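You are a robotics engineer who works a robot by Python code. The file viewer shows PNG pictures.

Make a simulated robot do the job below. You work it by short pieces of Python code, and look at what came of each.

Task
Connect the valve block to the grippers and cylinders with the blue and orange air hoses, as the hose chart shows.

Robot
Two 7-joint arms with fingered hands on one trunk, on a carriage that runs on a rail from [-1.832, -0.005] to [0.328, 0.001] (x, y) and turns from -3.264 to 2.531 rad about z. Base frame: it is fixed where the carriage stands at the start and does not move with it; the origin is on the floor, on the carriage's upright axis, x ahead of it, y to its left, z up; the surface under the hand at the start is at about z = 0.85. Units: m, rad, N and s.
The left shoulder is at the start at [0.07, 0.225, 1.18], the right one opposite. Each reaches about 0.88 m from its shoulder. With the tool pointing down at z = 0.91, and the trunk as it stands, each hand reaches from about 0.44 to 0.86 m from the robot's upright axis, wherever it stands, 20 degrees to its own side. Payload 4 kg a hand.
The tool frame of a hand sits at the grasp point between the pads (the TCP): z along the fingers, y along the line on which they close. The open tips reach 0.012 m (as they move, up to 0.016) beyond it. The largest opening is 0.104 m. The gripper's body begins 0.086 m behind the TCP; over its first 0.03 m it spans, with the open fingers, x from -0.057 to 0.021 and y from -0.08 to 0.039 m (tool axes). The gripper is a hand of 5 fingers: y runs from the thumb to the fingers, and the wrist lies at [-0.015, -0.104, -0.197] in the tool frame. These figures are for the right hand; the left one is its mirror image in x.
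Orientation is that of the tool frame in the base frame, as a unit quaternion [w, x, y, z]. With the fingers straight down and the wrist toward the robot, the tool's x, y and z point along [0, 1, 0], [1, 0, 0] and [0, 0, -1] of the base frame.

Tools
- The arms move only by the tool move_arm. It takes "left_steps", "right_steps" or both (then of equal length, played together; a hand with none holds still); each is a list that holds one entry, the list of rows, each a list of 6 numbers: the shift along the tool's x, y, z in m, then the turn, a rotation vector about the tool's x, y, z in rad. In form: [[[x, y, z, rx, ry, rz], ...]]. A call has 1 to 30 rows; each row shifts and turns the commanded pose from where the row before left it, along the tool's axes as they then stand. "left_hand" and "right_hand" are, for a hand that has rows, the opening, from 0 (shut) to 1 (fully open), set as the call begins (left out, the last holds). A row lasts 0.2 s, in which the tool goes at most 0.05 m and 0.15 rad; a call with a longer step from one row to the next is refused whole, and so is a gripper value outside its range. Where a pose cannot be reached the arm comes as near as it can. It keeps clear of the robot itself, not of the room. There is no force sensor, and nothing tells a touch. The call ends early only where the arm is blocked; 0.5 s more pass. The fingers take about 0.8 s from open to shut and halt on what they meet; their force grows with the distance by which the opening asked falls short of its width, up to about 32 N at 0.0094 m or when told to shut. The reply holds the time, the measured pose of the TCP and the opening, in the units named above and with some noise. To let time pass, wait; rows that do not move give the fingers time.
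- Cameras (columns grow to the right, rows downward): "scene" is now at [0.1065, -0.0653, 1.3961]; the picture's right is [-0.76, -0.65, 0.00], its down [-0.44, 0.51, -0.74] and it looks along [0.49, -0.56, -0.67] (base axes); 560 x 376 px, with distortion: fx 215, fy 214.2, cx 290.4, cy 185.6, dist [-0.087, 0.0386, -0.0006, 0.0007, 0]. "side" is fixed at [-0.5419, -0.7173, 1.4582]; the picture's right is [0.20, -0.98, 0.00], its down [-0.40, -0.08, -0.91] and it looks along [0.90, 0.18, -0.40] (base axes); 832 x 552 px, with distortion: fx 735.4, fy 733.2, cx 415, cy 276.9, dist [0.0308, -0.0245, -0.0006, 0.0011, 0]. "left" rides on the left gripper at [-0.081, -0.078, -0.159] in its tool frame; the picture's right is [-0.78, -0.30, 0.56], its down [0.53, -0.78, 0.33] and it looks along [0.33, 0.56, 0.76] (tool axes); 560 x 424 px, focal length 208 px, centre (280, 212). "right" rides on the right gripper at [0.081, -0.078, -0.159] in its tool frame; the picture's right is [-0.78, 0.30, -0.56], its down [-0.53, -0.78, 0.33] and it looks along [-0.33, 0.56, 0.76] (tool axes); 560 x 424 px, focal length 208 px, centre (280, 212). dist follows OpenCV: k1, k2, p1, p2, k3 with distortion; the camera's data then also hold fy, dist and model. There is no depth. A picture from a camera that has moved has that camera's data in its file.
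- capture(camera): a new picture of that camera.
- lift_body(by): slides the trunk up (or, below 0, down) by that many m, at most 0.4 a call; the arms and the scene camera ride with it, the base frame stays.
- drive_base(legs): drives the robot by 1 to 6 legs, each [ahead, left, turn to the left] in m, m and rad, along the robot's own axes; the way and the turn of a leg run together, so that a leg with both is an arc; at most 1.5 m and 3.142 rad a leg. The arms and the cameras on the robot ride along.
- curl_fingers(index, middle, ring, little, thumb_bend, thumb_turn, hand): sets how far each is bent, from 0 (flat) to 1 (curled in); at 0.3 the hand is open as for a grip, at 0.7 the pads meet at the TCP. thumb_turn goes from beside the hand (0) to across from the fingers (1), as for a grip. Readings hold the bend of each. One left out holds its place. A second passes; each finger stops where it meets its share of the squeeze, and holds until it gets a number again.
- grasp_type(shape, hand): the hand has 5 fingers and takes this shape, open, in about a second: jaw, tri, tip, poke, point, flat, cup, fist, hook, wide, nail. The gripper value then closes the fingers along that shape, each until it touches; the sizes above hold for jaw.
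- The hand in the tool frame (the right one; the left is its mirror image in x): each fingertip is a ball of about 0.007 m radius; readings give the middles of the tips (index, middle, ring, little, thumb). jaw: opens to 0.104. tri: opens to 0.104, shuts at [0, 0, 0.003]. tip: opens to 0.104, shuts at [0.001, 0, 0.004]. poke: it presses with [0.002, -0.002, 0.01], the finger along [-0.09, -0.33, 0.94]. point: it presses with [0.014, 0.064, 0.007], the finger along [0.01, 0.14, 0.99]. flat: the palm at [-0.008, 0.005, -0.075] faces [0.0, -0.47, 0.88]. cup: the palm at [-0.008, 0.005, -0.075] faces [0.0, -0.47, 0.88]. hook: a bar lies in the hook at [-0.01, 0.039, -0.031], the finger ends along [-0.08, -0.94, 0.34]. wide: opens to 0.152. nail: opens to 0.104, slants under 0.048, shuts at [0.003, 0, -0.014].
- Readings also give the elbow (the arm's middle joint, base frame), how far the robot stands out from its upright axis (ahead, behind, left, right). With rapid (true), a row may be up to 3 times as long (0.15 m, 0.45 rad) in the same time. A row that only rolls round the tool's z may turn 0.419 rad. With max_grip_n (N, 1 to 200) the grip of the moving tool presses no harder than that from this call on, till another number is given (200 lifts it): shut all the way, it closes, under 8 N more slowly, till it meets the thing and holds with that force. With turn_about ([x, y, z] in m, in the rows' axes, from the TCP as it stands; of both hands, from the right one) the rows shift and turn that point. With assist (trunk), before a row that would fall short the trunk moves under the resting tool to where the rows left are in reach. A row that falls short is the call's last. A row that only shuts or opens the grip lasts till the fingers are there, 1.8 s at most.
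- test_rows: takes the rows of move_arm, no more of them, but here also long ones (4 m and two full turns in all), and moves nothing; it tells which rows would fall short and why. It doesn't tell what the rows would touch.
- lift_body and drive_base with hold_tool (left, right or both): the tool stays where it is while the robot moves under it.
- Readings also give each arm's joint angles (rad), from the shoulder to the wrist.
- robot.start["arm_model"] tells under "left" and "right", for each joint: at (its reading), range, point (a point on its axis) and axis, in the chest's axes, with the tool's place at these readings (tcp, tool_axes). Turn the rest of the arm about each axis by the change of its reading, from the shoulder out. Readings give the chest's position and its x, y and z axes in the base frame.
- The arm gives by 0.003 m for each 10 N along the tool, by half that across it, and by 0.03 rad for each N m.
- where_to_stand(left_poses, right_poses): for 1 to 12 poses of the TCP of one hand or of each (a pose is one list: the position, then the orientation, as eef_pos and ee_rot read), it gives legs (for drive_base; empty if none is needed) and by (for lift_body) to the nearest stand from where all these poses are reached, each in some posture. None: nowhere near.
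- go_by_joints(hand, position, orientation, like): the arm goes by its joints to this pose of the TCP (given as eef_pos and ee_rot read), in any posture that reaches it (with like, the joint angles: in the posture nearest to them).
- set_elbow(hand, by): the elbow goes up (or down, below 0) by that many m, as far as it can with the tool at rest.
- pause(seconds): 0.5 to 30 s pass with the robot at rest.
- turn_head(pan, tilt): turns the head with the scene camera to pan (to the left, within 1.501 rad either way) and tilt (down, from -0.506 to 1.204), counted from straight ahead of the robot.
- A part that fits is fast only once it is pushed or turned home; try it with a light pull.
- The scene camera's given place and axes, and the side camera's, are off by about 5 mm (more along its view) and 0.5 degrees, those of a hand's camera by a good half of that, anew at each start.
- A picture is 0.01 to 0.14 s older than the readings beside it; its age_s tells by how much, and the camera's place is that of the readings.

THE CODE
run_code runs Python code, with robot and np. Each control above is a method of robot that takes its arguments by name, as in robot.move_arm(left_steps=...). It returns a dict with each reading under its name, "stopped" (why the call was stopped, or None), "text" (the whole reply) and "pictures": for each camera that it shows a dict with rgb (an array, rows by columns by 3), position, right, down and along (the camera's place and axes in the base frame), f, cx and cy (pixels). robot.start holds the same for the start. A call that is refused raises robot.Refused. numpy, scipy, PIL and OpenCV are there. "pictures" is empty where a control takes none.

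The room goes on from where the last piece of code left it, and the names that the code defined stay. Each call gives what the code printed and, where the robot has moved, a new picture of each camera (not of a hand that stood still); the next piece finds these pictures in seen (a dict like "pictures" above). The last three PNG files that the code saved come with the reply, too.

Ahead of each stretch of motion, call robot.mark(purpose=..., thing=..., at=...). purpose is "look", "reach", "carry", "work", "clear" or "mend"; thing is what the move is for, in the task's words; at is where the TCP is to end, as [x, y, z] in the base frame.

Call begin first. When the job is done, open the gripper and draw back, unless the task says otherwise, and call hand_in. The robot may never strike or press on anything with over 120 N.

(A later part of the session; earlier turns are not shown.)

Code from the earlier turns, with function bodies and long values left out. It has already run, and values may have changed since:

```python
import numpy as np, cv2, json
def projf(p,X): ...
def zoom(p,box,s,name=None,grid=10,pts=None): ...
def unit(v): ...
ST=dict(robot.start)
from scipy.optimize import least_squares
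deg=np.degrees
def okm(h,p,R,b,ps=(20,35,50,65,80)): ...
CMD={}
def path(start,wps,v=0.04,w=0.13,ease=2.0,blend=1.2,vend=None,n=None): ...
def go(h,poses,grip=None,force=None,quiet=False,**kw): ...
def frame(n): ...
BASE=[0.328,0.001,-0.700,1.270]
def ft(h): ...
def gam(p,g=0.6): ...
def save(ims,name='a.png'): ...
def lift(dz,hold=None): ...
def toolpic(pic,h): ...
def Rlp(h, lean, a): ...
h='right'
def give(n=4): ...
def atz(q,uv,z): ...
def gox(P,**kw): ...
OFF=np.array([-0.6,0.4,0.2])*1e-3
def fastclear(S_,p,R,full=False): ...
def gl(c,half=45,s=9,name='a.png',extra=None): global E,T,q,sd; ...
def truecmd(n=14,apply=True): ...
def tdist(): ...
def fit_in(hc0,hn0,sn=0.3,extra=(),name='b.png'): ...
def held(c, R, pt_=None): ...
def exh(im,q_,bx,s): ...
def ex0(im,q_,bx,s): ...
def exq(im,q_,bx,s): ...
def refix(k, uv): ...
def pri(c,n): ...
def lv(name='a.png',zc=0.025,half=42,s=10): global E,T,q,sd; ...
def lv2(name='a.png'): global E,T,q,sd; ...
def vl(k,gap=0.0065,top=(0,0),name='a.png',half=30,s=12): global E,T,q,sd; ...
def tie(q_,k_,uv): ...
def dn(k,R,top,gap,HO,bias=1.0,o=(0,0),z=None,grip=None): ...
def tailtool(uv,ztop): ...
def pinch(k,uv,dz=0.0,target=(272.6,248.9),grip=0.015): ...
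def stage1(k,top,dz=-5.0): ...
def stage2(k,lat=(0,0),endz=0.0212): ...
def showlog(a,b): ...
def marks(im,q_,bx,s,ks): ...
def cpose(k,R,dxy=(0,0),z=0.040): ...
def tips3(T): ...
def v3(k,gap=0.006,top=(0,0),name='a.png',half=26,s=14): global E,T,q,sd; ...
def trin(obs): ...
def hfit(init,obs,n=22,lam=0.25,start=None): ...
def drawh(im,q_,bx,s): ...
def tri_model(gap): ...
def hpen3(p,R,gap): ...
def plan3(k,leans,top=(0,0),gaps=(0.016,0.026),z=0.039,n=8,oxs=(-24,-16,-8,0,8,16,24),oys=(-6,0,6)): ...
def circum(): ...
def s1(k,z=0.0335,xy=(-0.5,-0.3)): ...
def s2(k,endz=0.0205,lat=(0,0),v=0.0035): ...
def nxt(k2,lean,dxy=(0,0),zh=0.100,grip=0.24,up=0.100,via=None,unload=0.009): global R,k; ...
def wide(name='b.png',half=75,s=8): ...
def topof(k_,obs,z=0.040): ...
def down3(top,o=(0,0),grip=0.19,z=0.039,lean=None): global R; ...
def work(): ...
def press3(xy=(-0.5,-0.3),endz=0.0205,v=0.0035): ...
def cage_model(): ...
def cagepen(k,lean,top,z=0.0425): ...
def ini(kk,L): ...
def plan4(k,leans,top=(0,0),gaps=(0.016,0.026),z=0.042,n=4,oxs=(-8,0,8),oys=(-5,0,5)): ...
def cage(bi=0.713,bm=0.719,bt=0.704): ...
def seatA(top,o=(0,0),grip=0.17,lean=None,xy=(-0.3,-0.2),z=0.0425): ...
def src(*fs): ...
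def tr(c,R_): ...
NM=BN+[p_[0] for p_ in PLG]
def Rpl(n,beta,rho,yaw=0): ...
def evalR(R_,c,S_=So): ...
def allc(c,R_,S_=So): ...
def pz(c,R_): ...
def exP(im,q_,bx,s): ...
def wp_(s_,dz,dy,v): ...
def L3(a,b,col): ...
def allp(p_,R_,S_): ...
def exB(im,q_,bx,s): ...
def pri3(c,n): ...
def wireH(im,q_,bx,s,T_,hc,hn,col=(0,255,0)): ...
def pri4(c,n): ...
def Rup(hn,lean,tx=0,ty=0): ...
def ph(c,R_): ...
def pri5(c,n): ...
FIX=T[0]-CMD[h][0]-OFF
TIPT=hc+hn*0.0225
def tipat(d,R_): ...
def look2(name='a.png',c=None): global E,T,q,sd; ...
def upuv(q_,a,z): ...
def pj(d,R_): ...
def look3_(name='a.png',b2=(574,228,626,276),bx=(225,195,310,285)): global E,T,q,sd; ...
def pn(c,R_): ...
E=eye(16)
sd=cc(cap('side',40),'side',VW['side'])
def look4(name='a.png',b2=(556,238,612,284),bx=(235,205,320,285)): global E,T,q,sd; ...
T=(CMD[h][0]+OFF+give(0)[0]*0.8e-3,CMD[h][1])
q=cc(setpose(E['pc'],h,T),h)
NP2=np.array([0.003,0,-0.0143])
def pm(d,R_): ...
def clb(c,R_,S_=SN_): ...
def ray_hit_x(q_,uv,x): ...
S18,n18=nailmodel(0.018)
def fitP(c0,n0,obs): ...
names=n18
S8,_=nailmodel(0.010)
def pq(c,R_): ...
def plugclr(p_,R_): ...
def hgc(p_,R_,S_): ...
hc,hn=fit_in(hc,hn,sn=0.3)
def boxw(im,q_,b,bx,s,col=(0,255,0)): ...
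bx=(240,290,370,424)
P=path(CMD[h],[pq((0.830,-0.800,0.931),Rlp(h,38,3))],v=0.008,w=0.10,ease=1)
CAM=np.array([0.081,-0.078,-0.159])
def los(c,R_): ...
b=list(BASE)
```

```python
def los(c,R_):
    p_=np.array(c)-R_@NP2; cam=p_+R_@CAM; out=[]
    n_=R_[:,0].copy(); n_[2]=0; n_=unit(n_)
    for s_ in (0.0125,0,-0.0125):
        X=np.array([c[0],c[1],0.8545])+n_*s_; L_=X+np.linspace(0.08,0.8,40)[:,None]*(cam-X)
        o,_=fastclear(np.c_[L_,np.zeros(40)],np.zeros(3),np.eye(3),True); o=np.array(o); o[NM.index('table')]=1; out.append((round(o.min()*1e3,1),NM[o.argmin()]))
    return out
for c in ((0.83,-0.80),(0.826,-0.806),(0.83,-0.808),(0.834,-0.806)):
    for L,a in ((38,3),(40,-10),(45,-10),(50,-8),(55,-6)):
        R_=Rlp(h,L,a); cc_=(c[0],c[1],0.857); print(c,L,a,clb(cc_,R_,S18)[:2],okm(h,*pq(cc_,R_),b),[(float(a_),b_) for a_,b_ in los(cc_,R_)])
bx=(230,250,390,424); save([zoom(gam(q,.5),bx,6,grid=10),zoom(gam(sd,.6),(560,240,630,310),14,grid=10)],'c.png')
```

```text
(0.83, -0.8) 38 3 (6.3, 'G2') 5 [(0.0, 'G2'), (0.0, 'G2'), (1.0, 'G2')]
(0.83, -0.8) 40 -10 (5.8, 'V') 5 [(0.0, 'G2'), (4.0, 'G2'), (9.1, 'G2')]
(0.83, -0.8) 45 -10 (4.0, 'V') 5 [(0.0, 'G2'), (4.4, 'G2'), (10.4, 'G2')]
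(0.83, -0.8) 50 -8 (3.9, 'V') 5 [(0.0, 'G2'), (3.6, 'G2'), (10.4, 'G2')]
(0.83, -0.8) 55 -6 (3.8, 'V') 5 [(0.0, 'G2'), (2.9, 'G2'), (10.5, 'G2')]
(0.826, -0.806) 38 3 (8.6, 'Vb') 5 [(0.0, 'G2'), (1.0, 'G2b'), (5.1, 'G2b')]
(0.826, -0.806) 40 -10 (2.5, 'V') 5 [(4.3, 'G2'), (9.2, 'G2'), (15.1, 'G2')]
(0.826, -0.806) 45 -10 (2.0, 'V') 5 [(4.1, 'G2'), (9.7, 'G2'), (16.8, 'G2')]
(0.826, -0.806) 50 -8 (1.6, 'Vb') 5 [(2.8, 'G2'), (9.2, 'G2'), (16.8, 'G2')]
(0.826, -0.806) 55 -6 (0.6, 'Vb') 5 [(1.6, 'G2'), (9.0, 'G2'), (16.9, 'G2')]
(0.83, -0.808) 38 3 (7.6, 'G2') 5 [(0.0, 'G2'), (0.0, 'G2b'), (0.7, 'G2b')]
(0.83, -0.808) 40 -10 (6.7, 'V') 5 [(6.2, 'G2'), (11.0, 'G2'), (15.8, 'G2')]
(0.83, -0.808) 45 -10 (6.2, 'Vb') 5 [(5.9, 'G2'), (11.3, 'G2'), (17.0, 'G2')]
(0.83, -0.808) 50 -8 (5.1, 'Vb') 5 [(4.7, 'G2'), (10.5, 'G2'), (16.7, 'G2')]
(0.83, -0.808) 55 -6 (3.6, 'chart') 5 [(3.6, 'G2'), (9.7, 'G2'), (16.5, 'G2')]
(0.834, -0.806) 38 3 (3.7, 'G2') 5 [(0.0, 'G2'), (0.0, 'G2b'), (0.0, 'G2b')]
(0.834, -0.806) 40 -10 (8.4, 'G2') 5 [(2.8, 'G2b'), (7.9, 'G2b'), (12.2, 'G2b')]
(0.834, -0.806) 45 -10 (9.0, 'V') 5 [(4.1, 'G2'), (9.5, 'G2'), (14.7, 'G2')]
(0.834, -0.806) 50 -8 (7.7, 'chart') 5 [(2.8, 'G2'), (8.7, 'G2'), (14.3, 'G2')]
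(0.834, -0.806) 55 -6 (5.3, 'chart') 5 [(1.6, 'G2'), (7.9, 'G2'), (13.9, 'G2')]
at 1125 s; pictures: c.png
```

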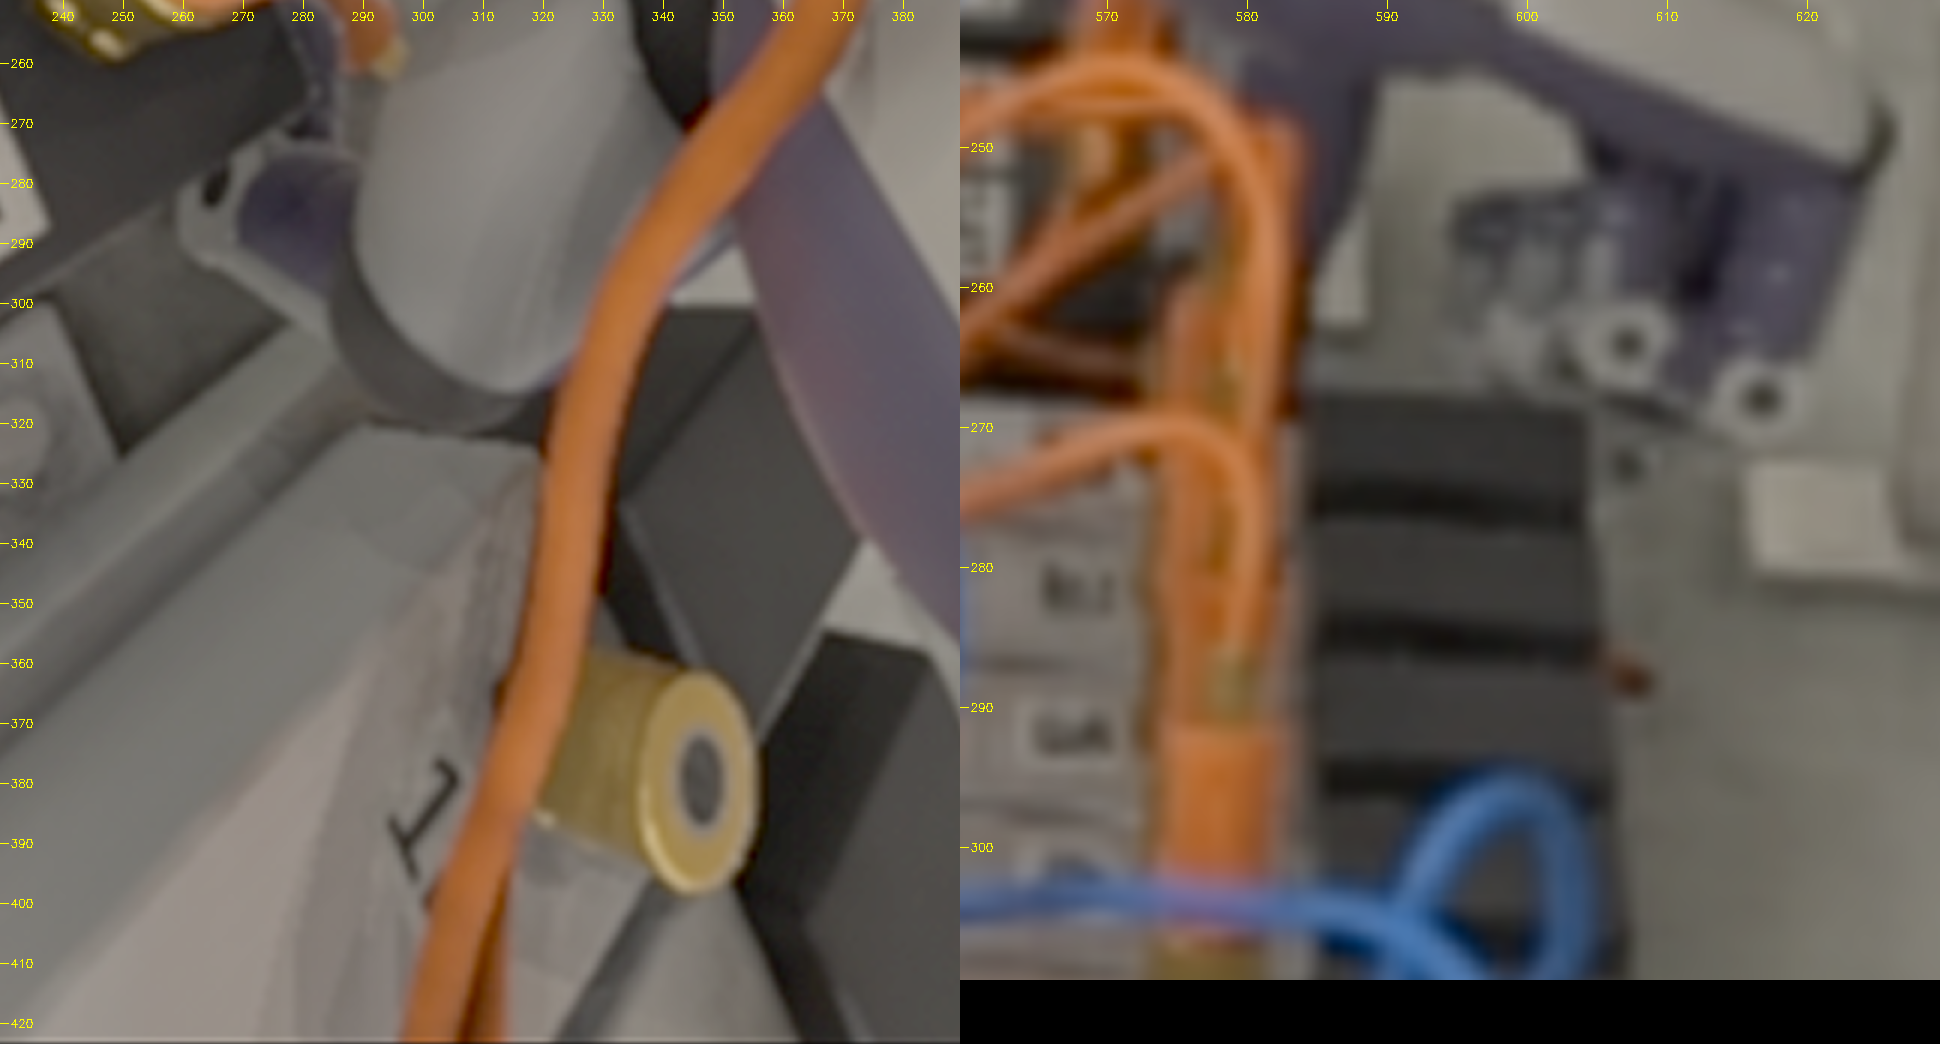

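```python
cB=np.array([0.832,-0.807])
P=path(CMD[h],[pq((*cB,0.8645),Rlp(h,42,4))],v=0.004,w=0.10,ease=1)
gox(P,quiet=True); print(tdist(),give(0)[0].round(1))
P=[CMD[h]]*1+path(CMD[h],[pq((*cB,0.8615),Rlp(h,42,2))+(0.002,),pq((*cB,0.8605),Rlp(h,44,-10))],v=0.004,w=0.06,ease=1)
gox(P,grip=0.16)
print(tdist(),give(0)[0].round(1)); ft(h)
gl(np.r_[cB,0.855],half=45,s=10)
```

```text
23.6 [ 1.2 -1.8 -0.3]
t=1128.5 right at [ 0.831  -0.8077  0.8434] meas-cmd [-0.961  -0.2726 -1.2963] [-0.05  0.19  0.23] fk-cmd [ 1.3 -0.1 -1.4] gap 0.0164 q [1.014, 1.023, 1.943, 0.529, -0.759, -0.977, -0.759] elbow [0.6464, -0.4616, 1.0986] chest z 1.1895
32.4 [ 0.8 -0.6 -1.5]
 tips idx [  2.7  16.  -13. ] mid [ -7.2  -2.8 -47.3] thumb [  2.5 -16.4 -14.7] bend [0.72, 0.93, 0.95, 0.96, 0.5, 1.0]
 tips [[0.8428, -0.8183, 0.8566], [0.8199, -0.7953, 0.8583]] give [ 0.8 -0.6 -1.5]
at 1128 s; pictures: scene, right, side, a.png
```

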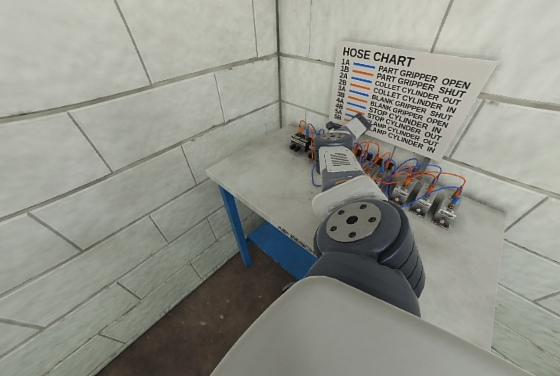

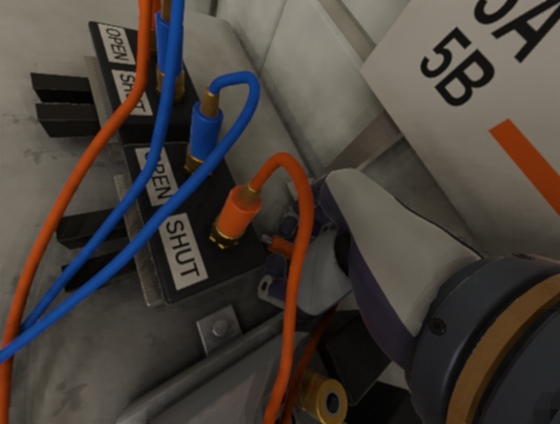

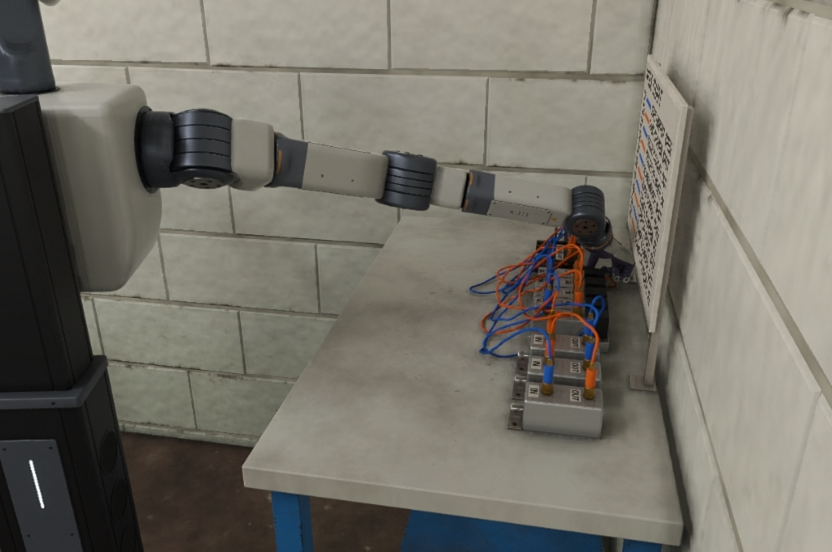

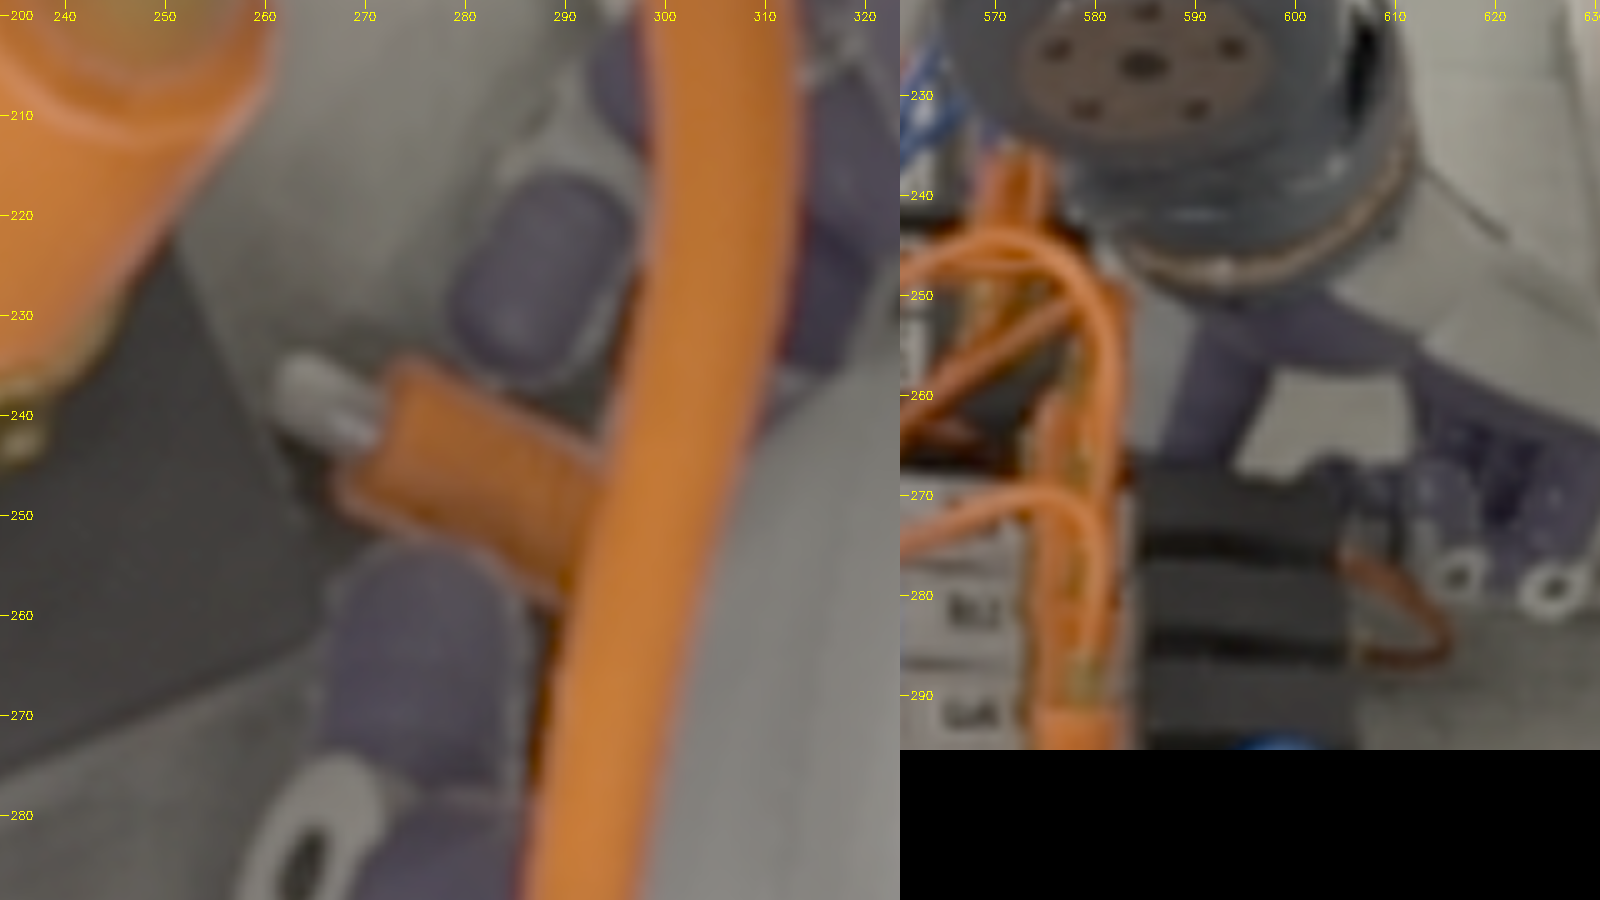

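```python
for z in (0.8543,0.8565):
    A=atz(q,(262.6,235.8),z); B=atz(q,(271,241.6),z); C=atz(q,(291.5,252),z)
    n_=unit(B-C); cP=B-n_*0.0125; nP=n_
    print(A.round(4),B.round(4),C.round(4),'az',deg(np.arctan2(n_[1],n_[0])).round(1),deg(np.arctan2(*(A-B)[[1,0]])).round(1),np.linalg.norm(A-B).round(4),'hc',(T[1].T@(cP-T[0])*1e3).round(1),(T[1].T@nP).round(3))
z=0.8543;B=atz(q,(271,241.6),z); C=atz(q,(291.5,252),z); nP=unit(B-C); cP=B-nP*0.0125
gl(cP,extra=exP,half=40,s=11)
print(CMD[h][0]+CMD[h][1]@NP2+OFF)
```

```text
[ 0.8443 -0.7958  0.8543] [ 0.8373 -0.8008  0.8543] [ 0.8226 -0.815   0.8543] az 44.0 35.6 0.0087 hc [ -2.   -0.4 -11.5] [0.985 0.    0.174]
[ 0.8439 -0.7947  0.8565] [ 0.8369 -0.7997  0.8565] [ 0.8224 -0.8136  0.8565] az 44.0 35.6 0.0086 hc [ -1.1  -1.5 -13.5] [0.985 0.    0.174]
 tips [[0.8428, -0.8183, 0.8566], [0.8199, -0.7953, 0.8583]] give [ 0.8 -0.6 -1.5]
[ 0.8317 -0.8067  0.8595]
at 1128 s; pictures: a.png
```

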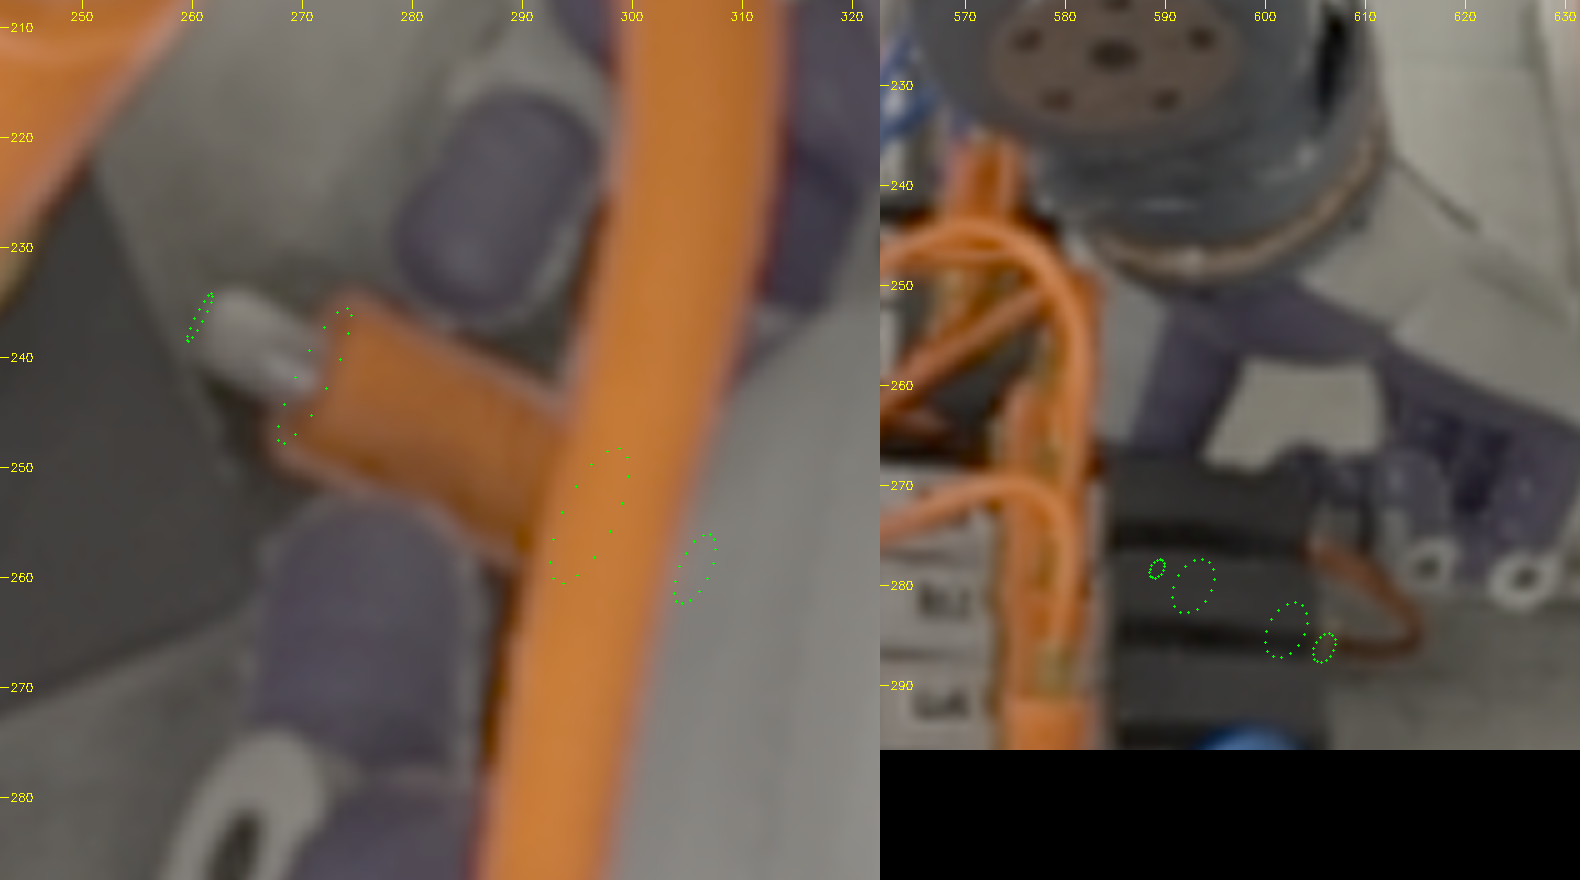

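```python
p0,R0=CMD[h]; pe=p0-nP*0.0045+np.array([0,0,-0.002])
print(clb(pe+R0@NP2+OFF-[0,0,0.001],R0,S18))
gox(path(CMD[h],[(p0-nP*0.004+[0,0,-0.0005],R0,0.003),(pe,R0,0.002)],ease=1),quiet=True); print(give(0)[0].round(1))
gl(cP,extra=exP,half=40,s=11,name='b.png')
go(h,[CMD[h]]*3,grip=0.0,force=7); ft(h); print(tdist())
gl(cP,extra=exP,half=40,s=11)
```

```text
(5.0, 'Vb', 'thumb')
[ 0.4 -0.2 -0.2]
 tips [[0.8398, -0.821, 0.8576], [0.8167, -0.799, 0.8591]] give [ 0.4 -0.2 -0.2]
t=1130.9 right at [ 0.8273 -0.8104  0.8435] meas-cmd [-1.4226  0.1519  0.8037] [-0.31  0.21  0.22] fk-cmd [ 0.7  0.3 -0.9] gap 0.0086 q [0.993, 1.037, 1.957, 0.508, -0.754, -0.972, -0.757] elbow [0.6458, -0.4679, 1.0997] chest z 1.1895
 tips idx [  4.3  10.4 -14.1] mid [ -8.2  -3.3 -52.3] thumb [  3.6 -12.2 -15.7] bend [0.74, 0.96, 0.98, 0.99, 0.5, 1.0]
22.7
 tips [[0.8366, -0.8164, 0.8573], [0.8202, -0.8008, 0.8588]] give [ 0.2 -0.2 -0.2]
at 1131 s; pictures: scene, right, side, b.png, a.png
```

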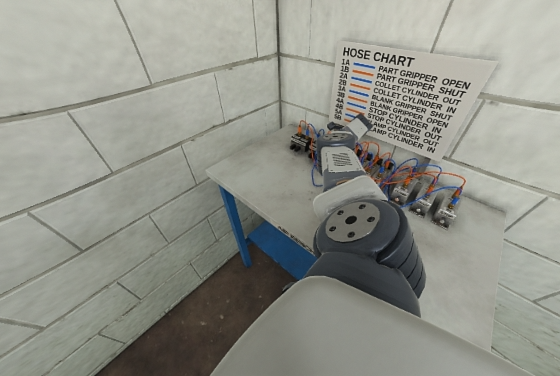

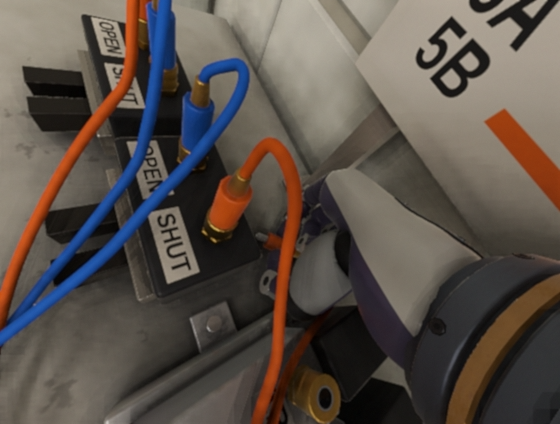

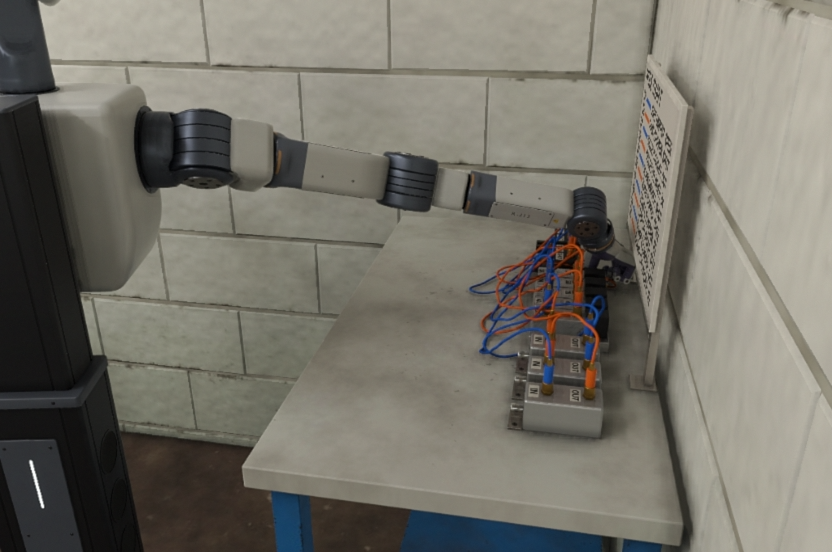

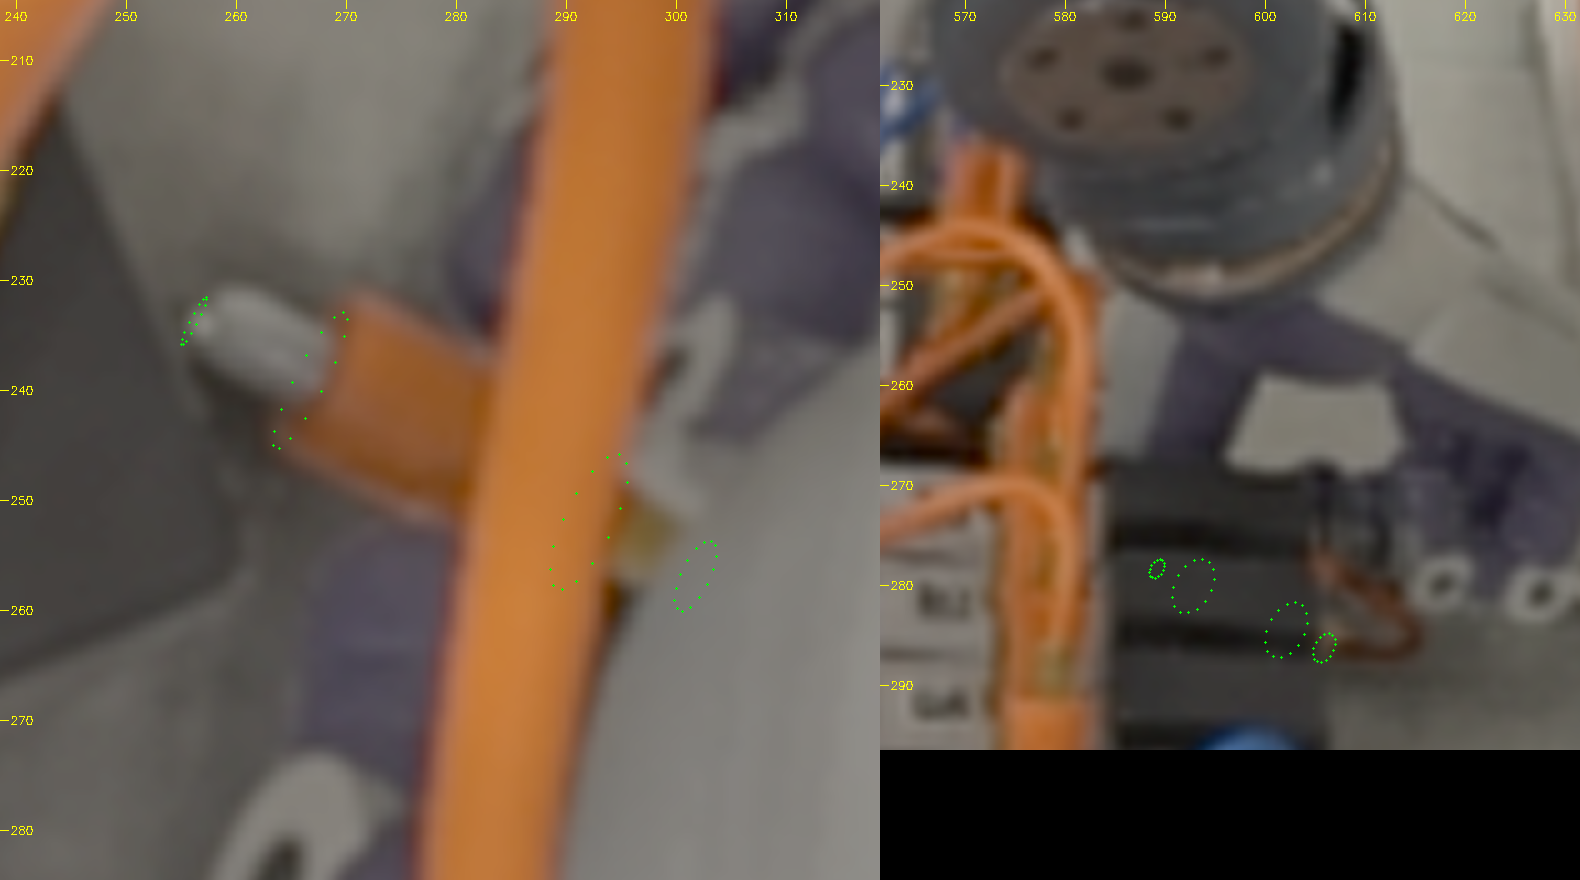

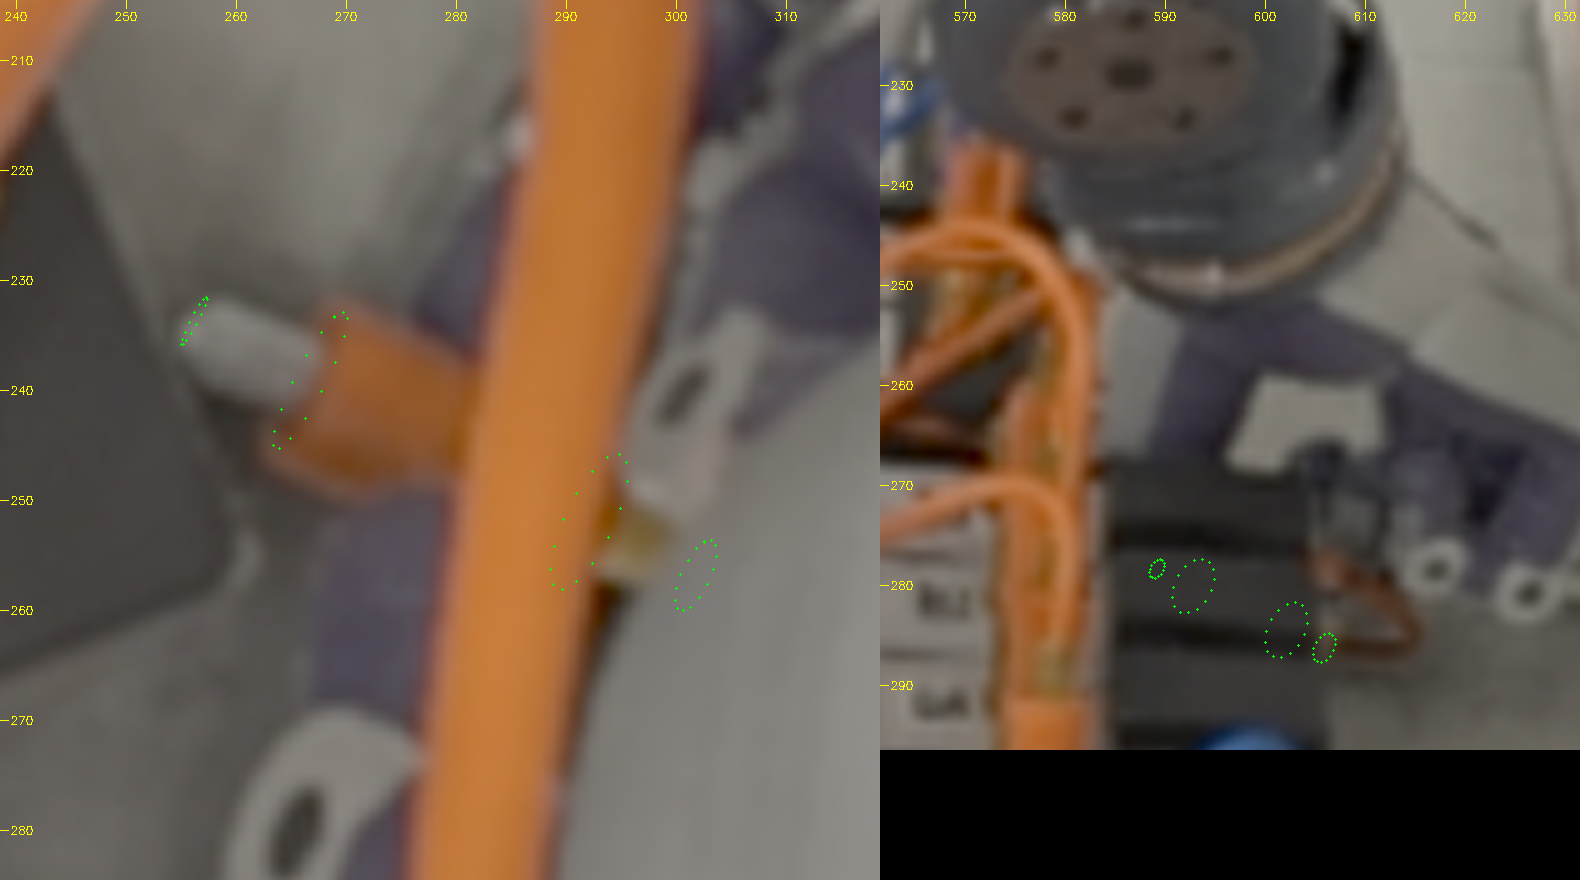

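```python
qt=toolpic(E['pc'],h)
f_=np.array(ST[h+'_fingertips']); m=(f_[0]+f_[4])/2; ax=unit(f_[0]-f_[4]); print(m*1e3,ax)
def fitH(c0,n0,obs,se=0.15):
    a_,b_=frame(n0)
    def un(x): return c0+x[:3]*1e-3,unit(n0+a_*x[3]*.05+b_*x[4]*.05)
    def res(x):
        c_,n_=un(x); d=m-c_; d=d-n_*(d@n_)
        return np.concatenate([(projf(qt,c_+n_*s_)[0]-np.array(uv))/sg for s_,uv,sg in obs]+[[(d@ax)/0.0004,(n_[2]-n0[2])/se]])
    s_=least_squares(res,np.zeros(5)); c_,n_=un(s_.x); d=m-c_; al=d@n_; print(s_.fun.round(1),(c_*1e3).round(1),n_.round(3),'along',round(al*1e3,1),'off',((d-n_*al)*1e3).round(1)); return c_,n_
hc,hn=fitH(np.array([0.002,-0.001,-0.012]),np.array([0.985,0,0.174]),[(0.0222,(255.8,235),0.7),(0.0125,(265.8,239.7),0.5),(-0.0175,(297,253.7),1.0)],se=0.03)
print(give(6))
```

```text
[  3.95  -0.9  -14.9 ] [0.0309 0.997  0.0706]
[-0.4 -0.1  0.4  0.  -0.1  0.  -0.   0. ] [  3.2  -1.1 -12.1] [ 0.984 -0.045  0.175] along 0.2 off [ 0.5  0.2 -2.9]
(array([ 0.2155, -0.197 , -0.2294]), array([1.0381, 0.0511, 0.8331]))
at 1131 s; pictures: none, as the robot has not moved
```

```python
p0,R0=CMD[h]
go(h,[CMD[h],(p0+[0,0,-0.0012],R0),(p0+[0,0,-0.0026],R0),(p0+[0,0,-0.0034],R0)],grip=0.135,quiet=True); print(give(0)[0].round(1)); ft(h)
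go(h,[CMD[h]]*3,grip=0.0,force=7); ft(h); print(tdist())
gl(cP,extra=exP,half=40,s=11)
```

```text
[-0.1 -0.2  3.8]
 tips idx [  2.6  14.8 -14.2] mid [ -9.5  -4.  -47.8] thumb [  3.2 -15.1 -15.1] bend [0.73, 0.93, 0.95, 0.96, 0.5, 1.0]
t=1133.5 right at [ 0.8279 -0.8111  0.8413] meas-cmd [-0.8226 -0.5481  2.0037] [-0.21  0.02 -0.05] fk-cmd [-0.7 -0.3  2.4] gap 0.0105 q [0.983, 1.042, 1.963, 0.494, -0.752, -0.963, -0.75] elbow [0.6411, -0.4664, 1.0971] chest z 1.1901
 tips idx [  3.7  11.1 -15.3] mid [ -8.6  -4.2 -51.7] thumb [  3.1 -12.1 -17.3] bend [0.75, 0.96, 0.98, 0.99, 0.5, 1.0]
23.3
 tips [[0.8365, -0.8175, 0.8572], [0.8198, -0.8014, 0.8591]] give [-0.1 -0.8  2. ]
at 1133 s; pictures: scene, side, a.png
```

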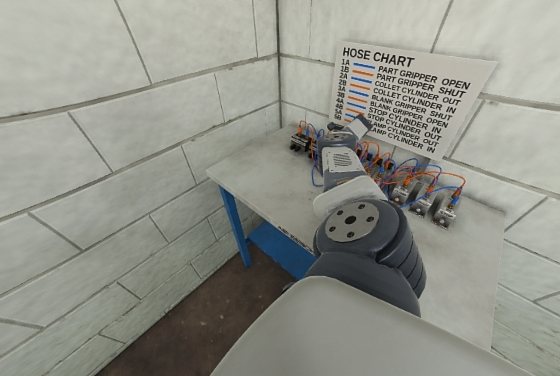

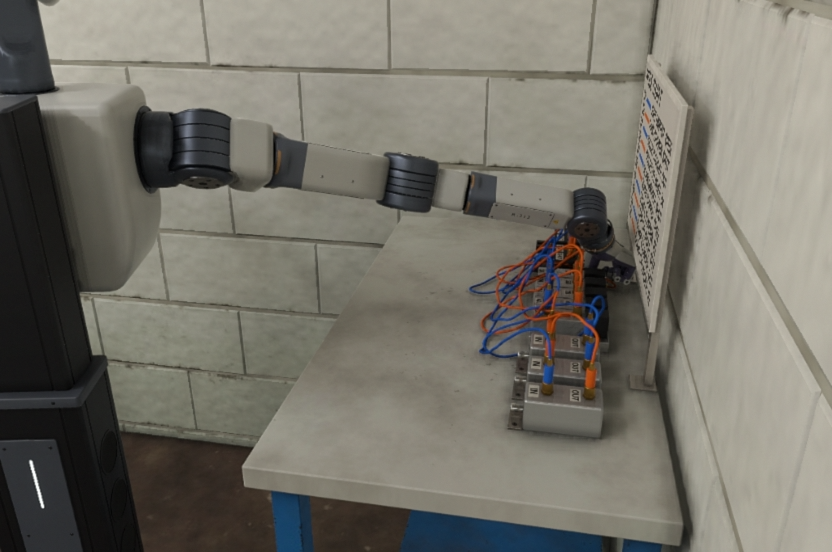

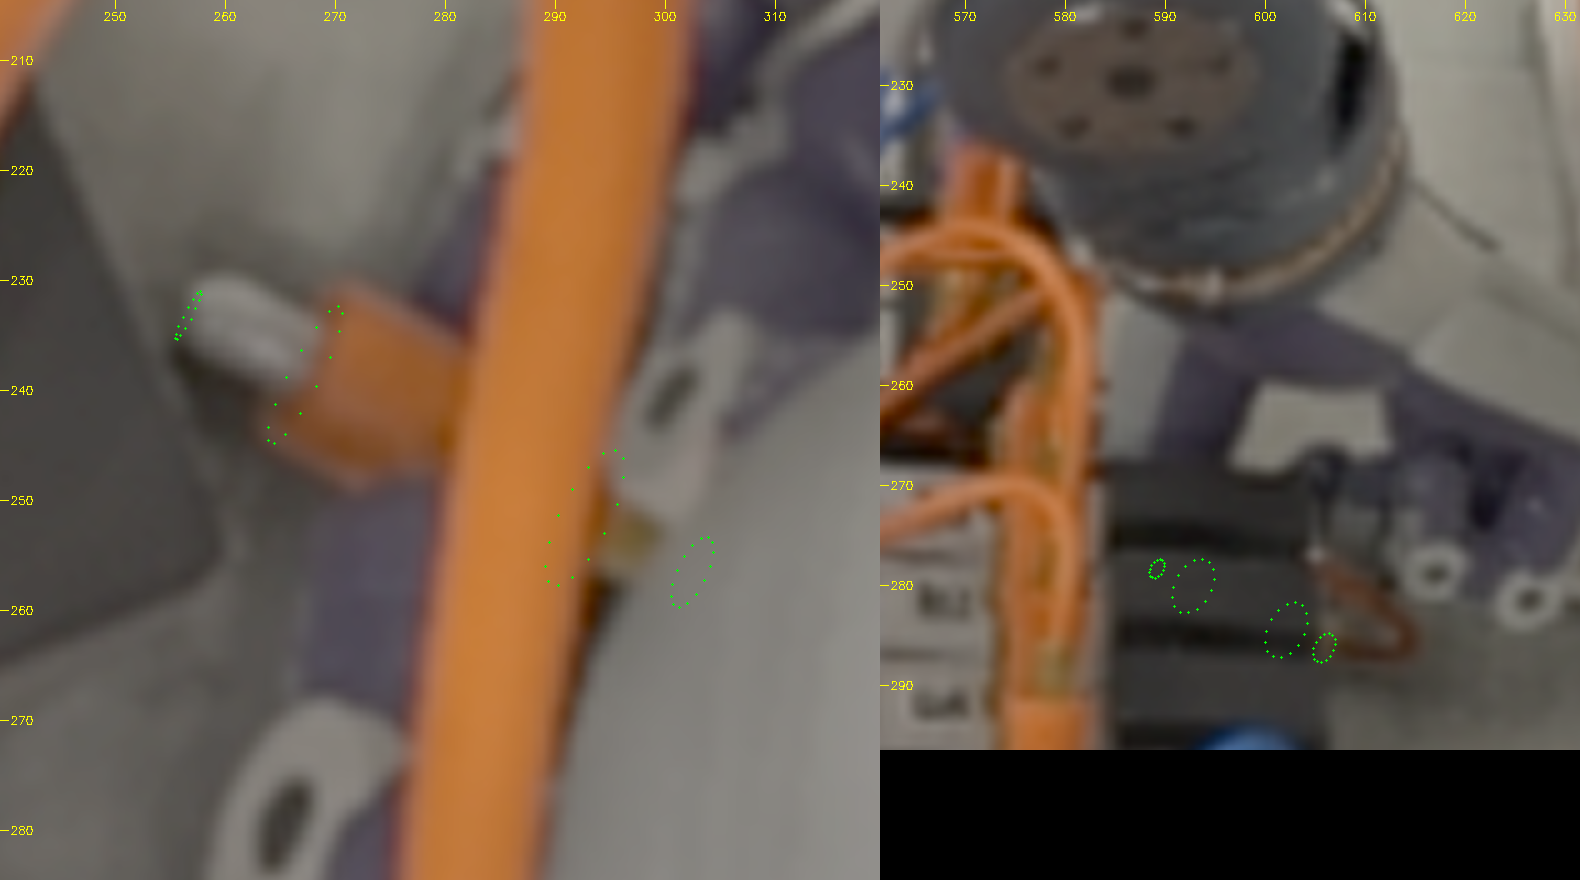

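```python
p0,R0=CMD[h]; cur=p0+R0@NP2+OFF
P=path(CMD[h],[(p0+[0,0,0.010],R0,0.006),pq((0.830,-0.801,0.874),Rlp(h,38,3))+(0.008,)],w=0.08,ease=1)
print([clb(p_+R_@NP2+OFF,R_,S8)[:2] for p_,R_ in P])
robot.mark(purpose='mend',thing='orange hose plug: carry it back to port 1B',at=[0.758,-0.764,0.96])
gox(P,quiet=True); print(tdist()); ft(h)
if tdist()>21.5:
    lift(0.062); truecmd(); print(tdist())
gl(CMD[h][0]+CMD[h][1]@hc,half=60,s=7)
```

```text
[(7.2, 'Vb'), (4.7, 'chart'), (3.7, 'chart'), (3.5, 'chart'), (6.1, 'chart'), (5.9, 'G2')]
23.4
 tips idx [  3.   10.4 -13.3] mid [ -8.1  -2.2 -55.6] thumb [  1.4 -12.9 -15. ] bend [0.74, 0.98, 0.99, 1.0, 0.5, 1.0]
chest [0.3285, 0.0017, 1.2494] [0.328, 0.001, np.float64(0.23542385401623006), 1.2489999999999997]
70 resid 0.00037 true-CMD [-0.34 -0.01 -0.4 ] [-0.02  0.01 -0.  ]
23.4
 tips [[0.8357, -0.8089, 0.9325], [0.8202, -0.7915, 0.9343]] give [ 1.3 -0.6 -1.1]
at 1137 s; pictures: scene, right, left, side, a.png
```

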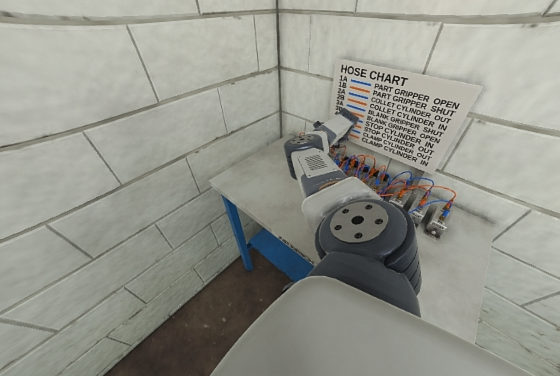

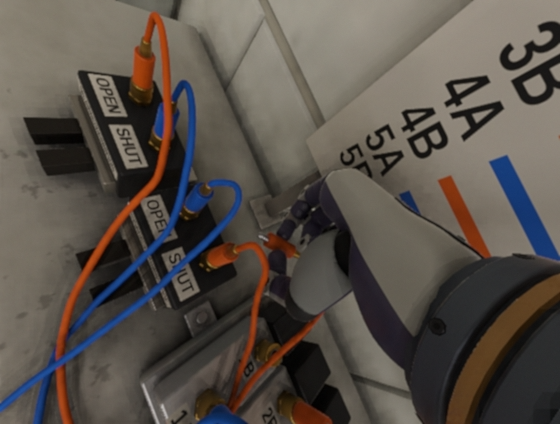

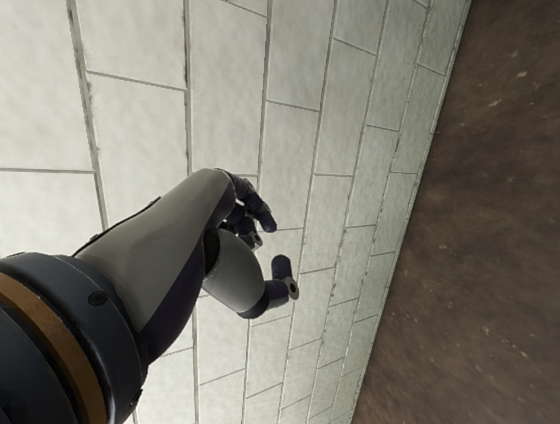

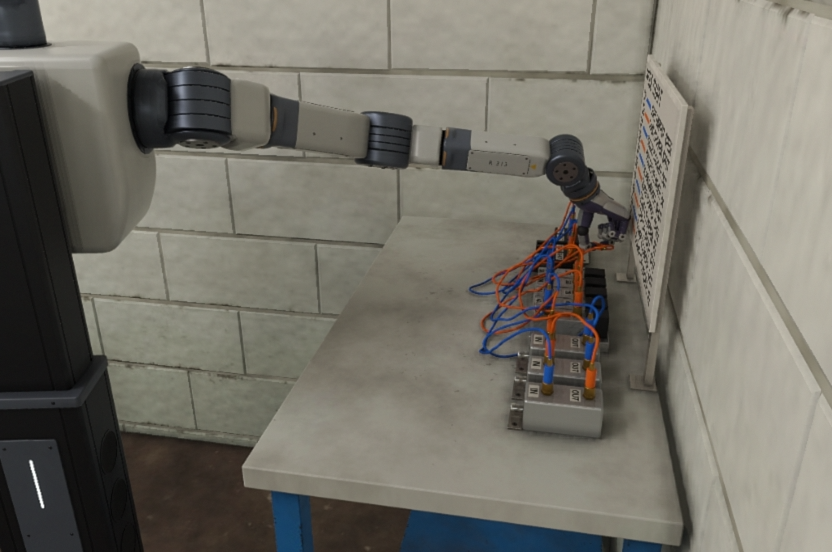

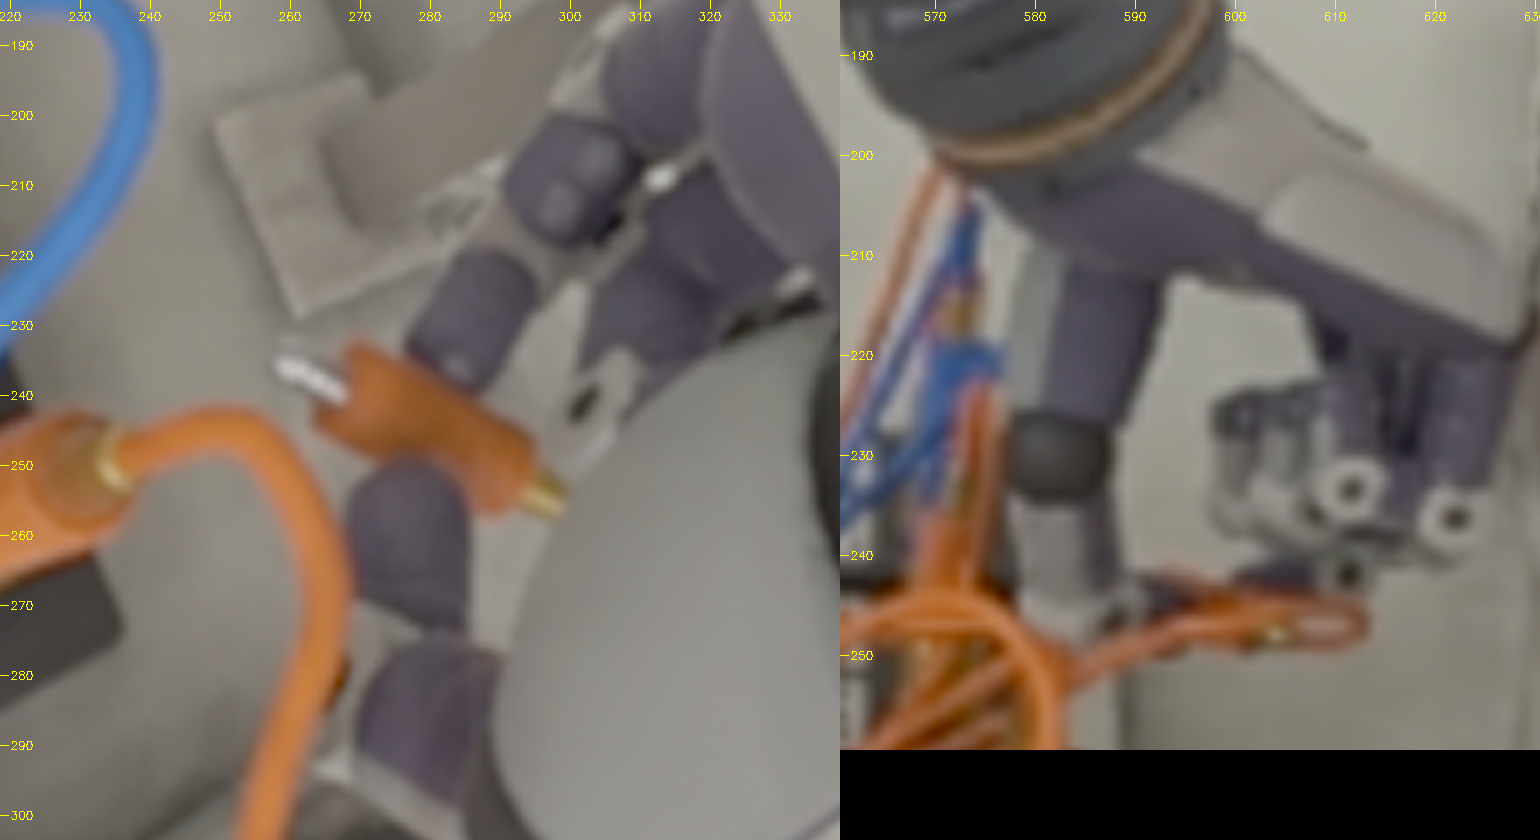

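```python
hc,hn=fit_in(np.array([0.003,-0.001,-0.012]),np.array([0.985,-0.04,0.17]),sn=0.2)
qt=toolpic(E['pc'],h); f_=np.array(ST[h+'_fingertips']); m=(f_[0]+f_[4])/2; ax=unit(f_[0]-f_[4]); d=m-hc; print('off',((d-hn*(d@hn))*1e3).round(1))
print(FIX,TIPT)
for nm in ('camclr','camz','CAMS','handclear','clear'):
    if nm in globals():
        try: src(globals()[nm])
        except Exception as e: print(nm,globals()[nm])
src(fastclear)
print(sorted(set(names)))
```

```text
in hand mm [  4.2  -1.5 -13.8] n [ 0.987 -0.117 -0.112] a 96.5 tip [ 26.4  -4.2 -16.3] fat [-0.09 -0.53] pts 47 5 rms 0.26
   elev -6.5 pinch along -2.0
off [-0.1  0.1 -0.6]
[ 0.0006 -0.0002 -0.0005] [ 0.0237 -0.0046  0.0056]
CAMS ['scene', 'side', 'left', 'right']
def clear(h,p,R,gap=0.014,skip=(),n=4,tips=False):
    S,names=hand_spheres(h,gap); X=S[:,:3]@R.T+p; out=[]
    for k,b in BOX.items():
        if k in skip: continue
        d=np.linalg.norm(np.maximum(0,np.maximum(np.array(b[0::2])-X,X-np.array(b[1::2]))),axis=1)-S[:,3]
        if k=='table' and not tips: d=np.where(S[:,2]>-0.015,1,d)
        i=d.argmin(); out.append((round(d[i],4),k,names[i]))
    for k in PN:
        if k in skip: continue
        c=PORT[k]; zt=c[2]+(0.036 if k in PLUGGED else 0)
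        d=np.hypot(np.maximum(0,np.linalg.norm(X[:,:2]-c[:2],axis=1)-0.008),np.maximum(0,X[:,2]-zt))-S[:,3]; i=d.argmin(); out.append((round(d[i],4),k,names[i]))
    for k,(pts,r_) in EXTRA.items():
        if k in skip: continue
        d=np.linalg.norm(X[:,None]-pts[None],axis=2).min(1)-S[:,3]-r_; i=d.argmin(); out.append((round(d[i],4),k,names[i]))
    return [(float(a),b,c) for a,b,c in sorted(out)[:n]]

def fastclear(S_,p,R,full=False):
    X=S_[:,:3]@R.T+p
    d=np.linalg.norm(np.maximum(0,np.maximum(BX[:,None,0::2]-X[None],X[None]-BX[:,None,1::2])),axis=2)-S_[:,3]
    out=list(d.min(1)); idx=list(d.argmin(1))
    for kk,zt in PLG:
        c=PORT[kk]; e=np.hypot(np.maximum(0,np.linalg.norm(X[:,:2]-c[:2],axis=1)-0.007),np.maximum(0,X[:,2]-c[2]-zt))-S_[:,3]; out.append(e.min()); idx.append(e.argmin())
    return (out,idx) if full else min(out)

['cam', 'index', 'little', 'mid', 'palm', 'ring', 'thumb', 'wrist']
at 1137 s; pictures: b.png
```

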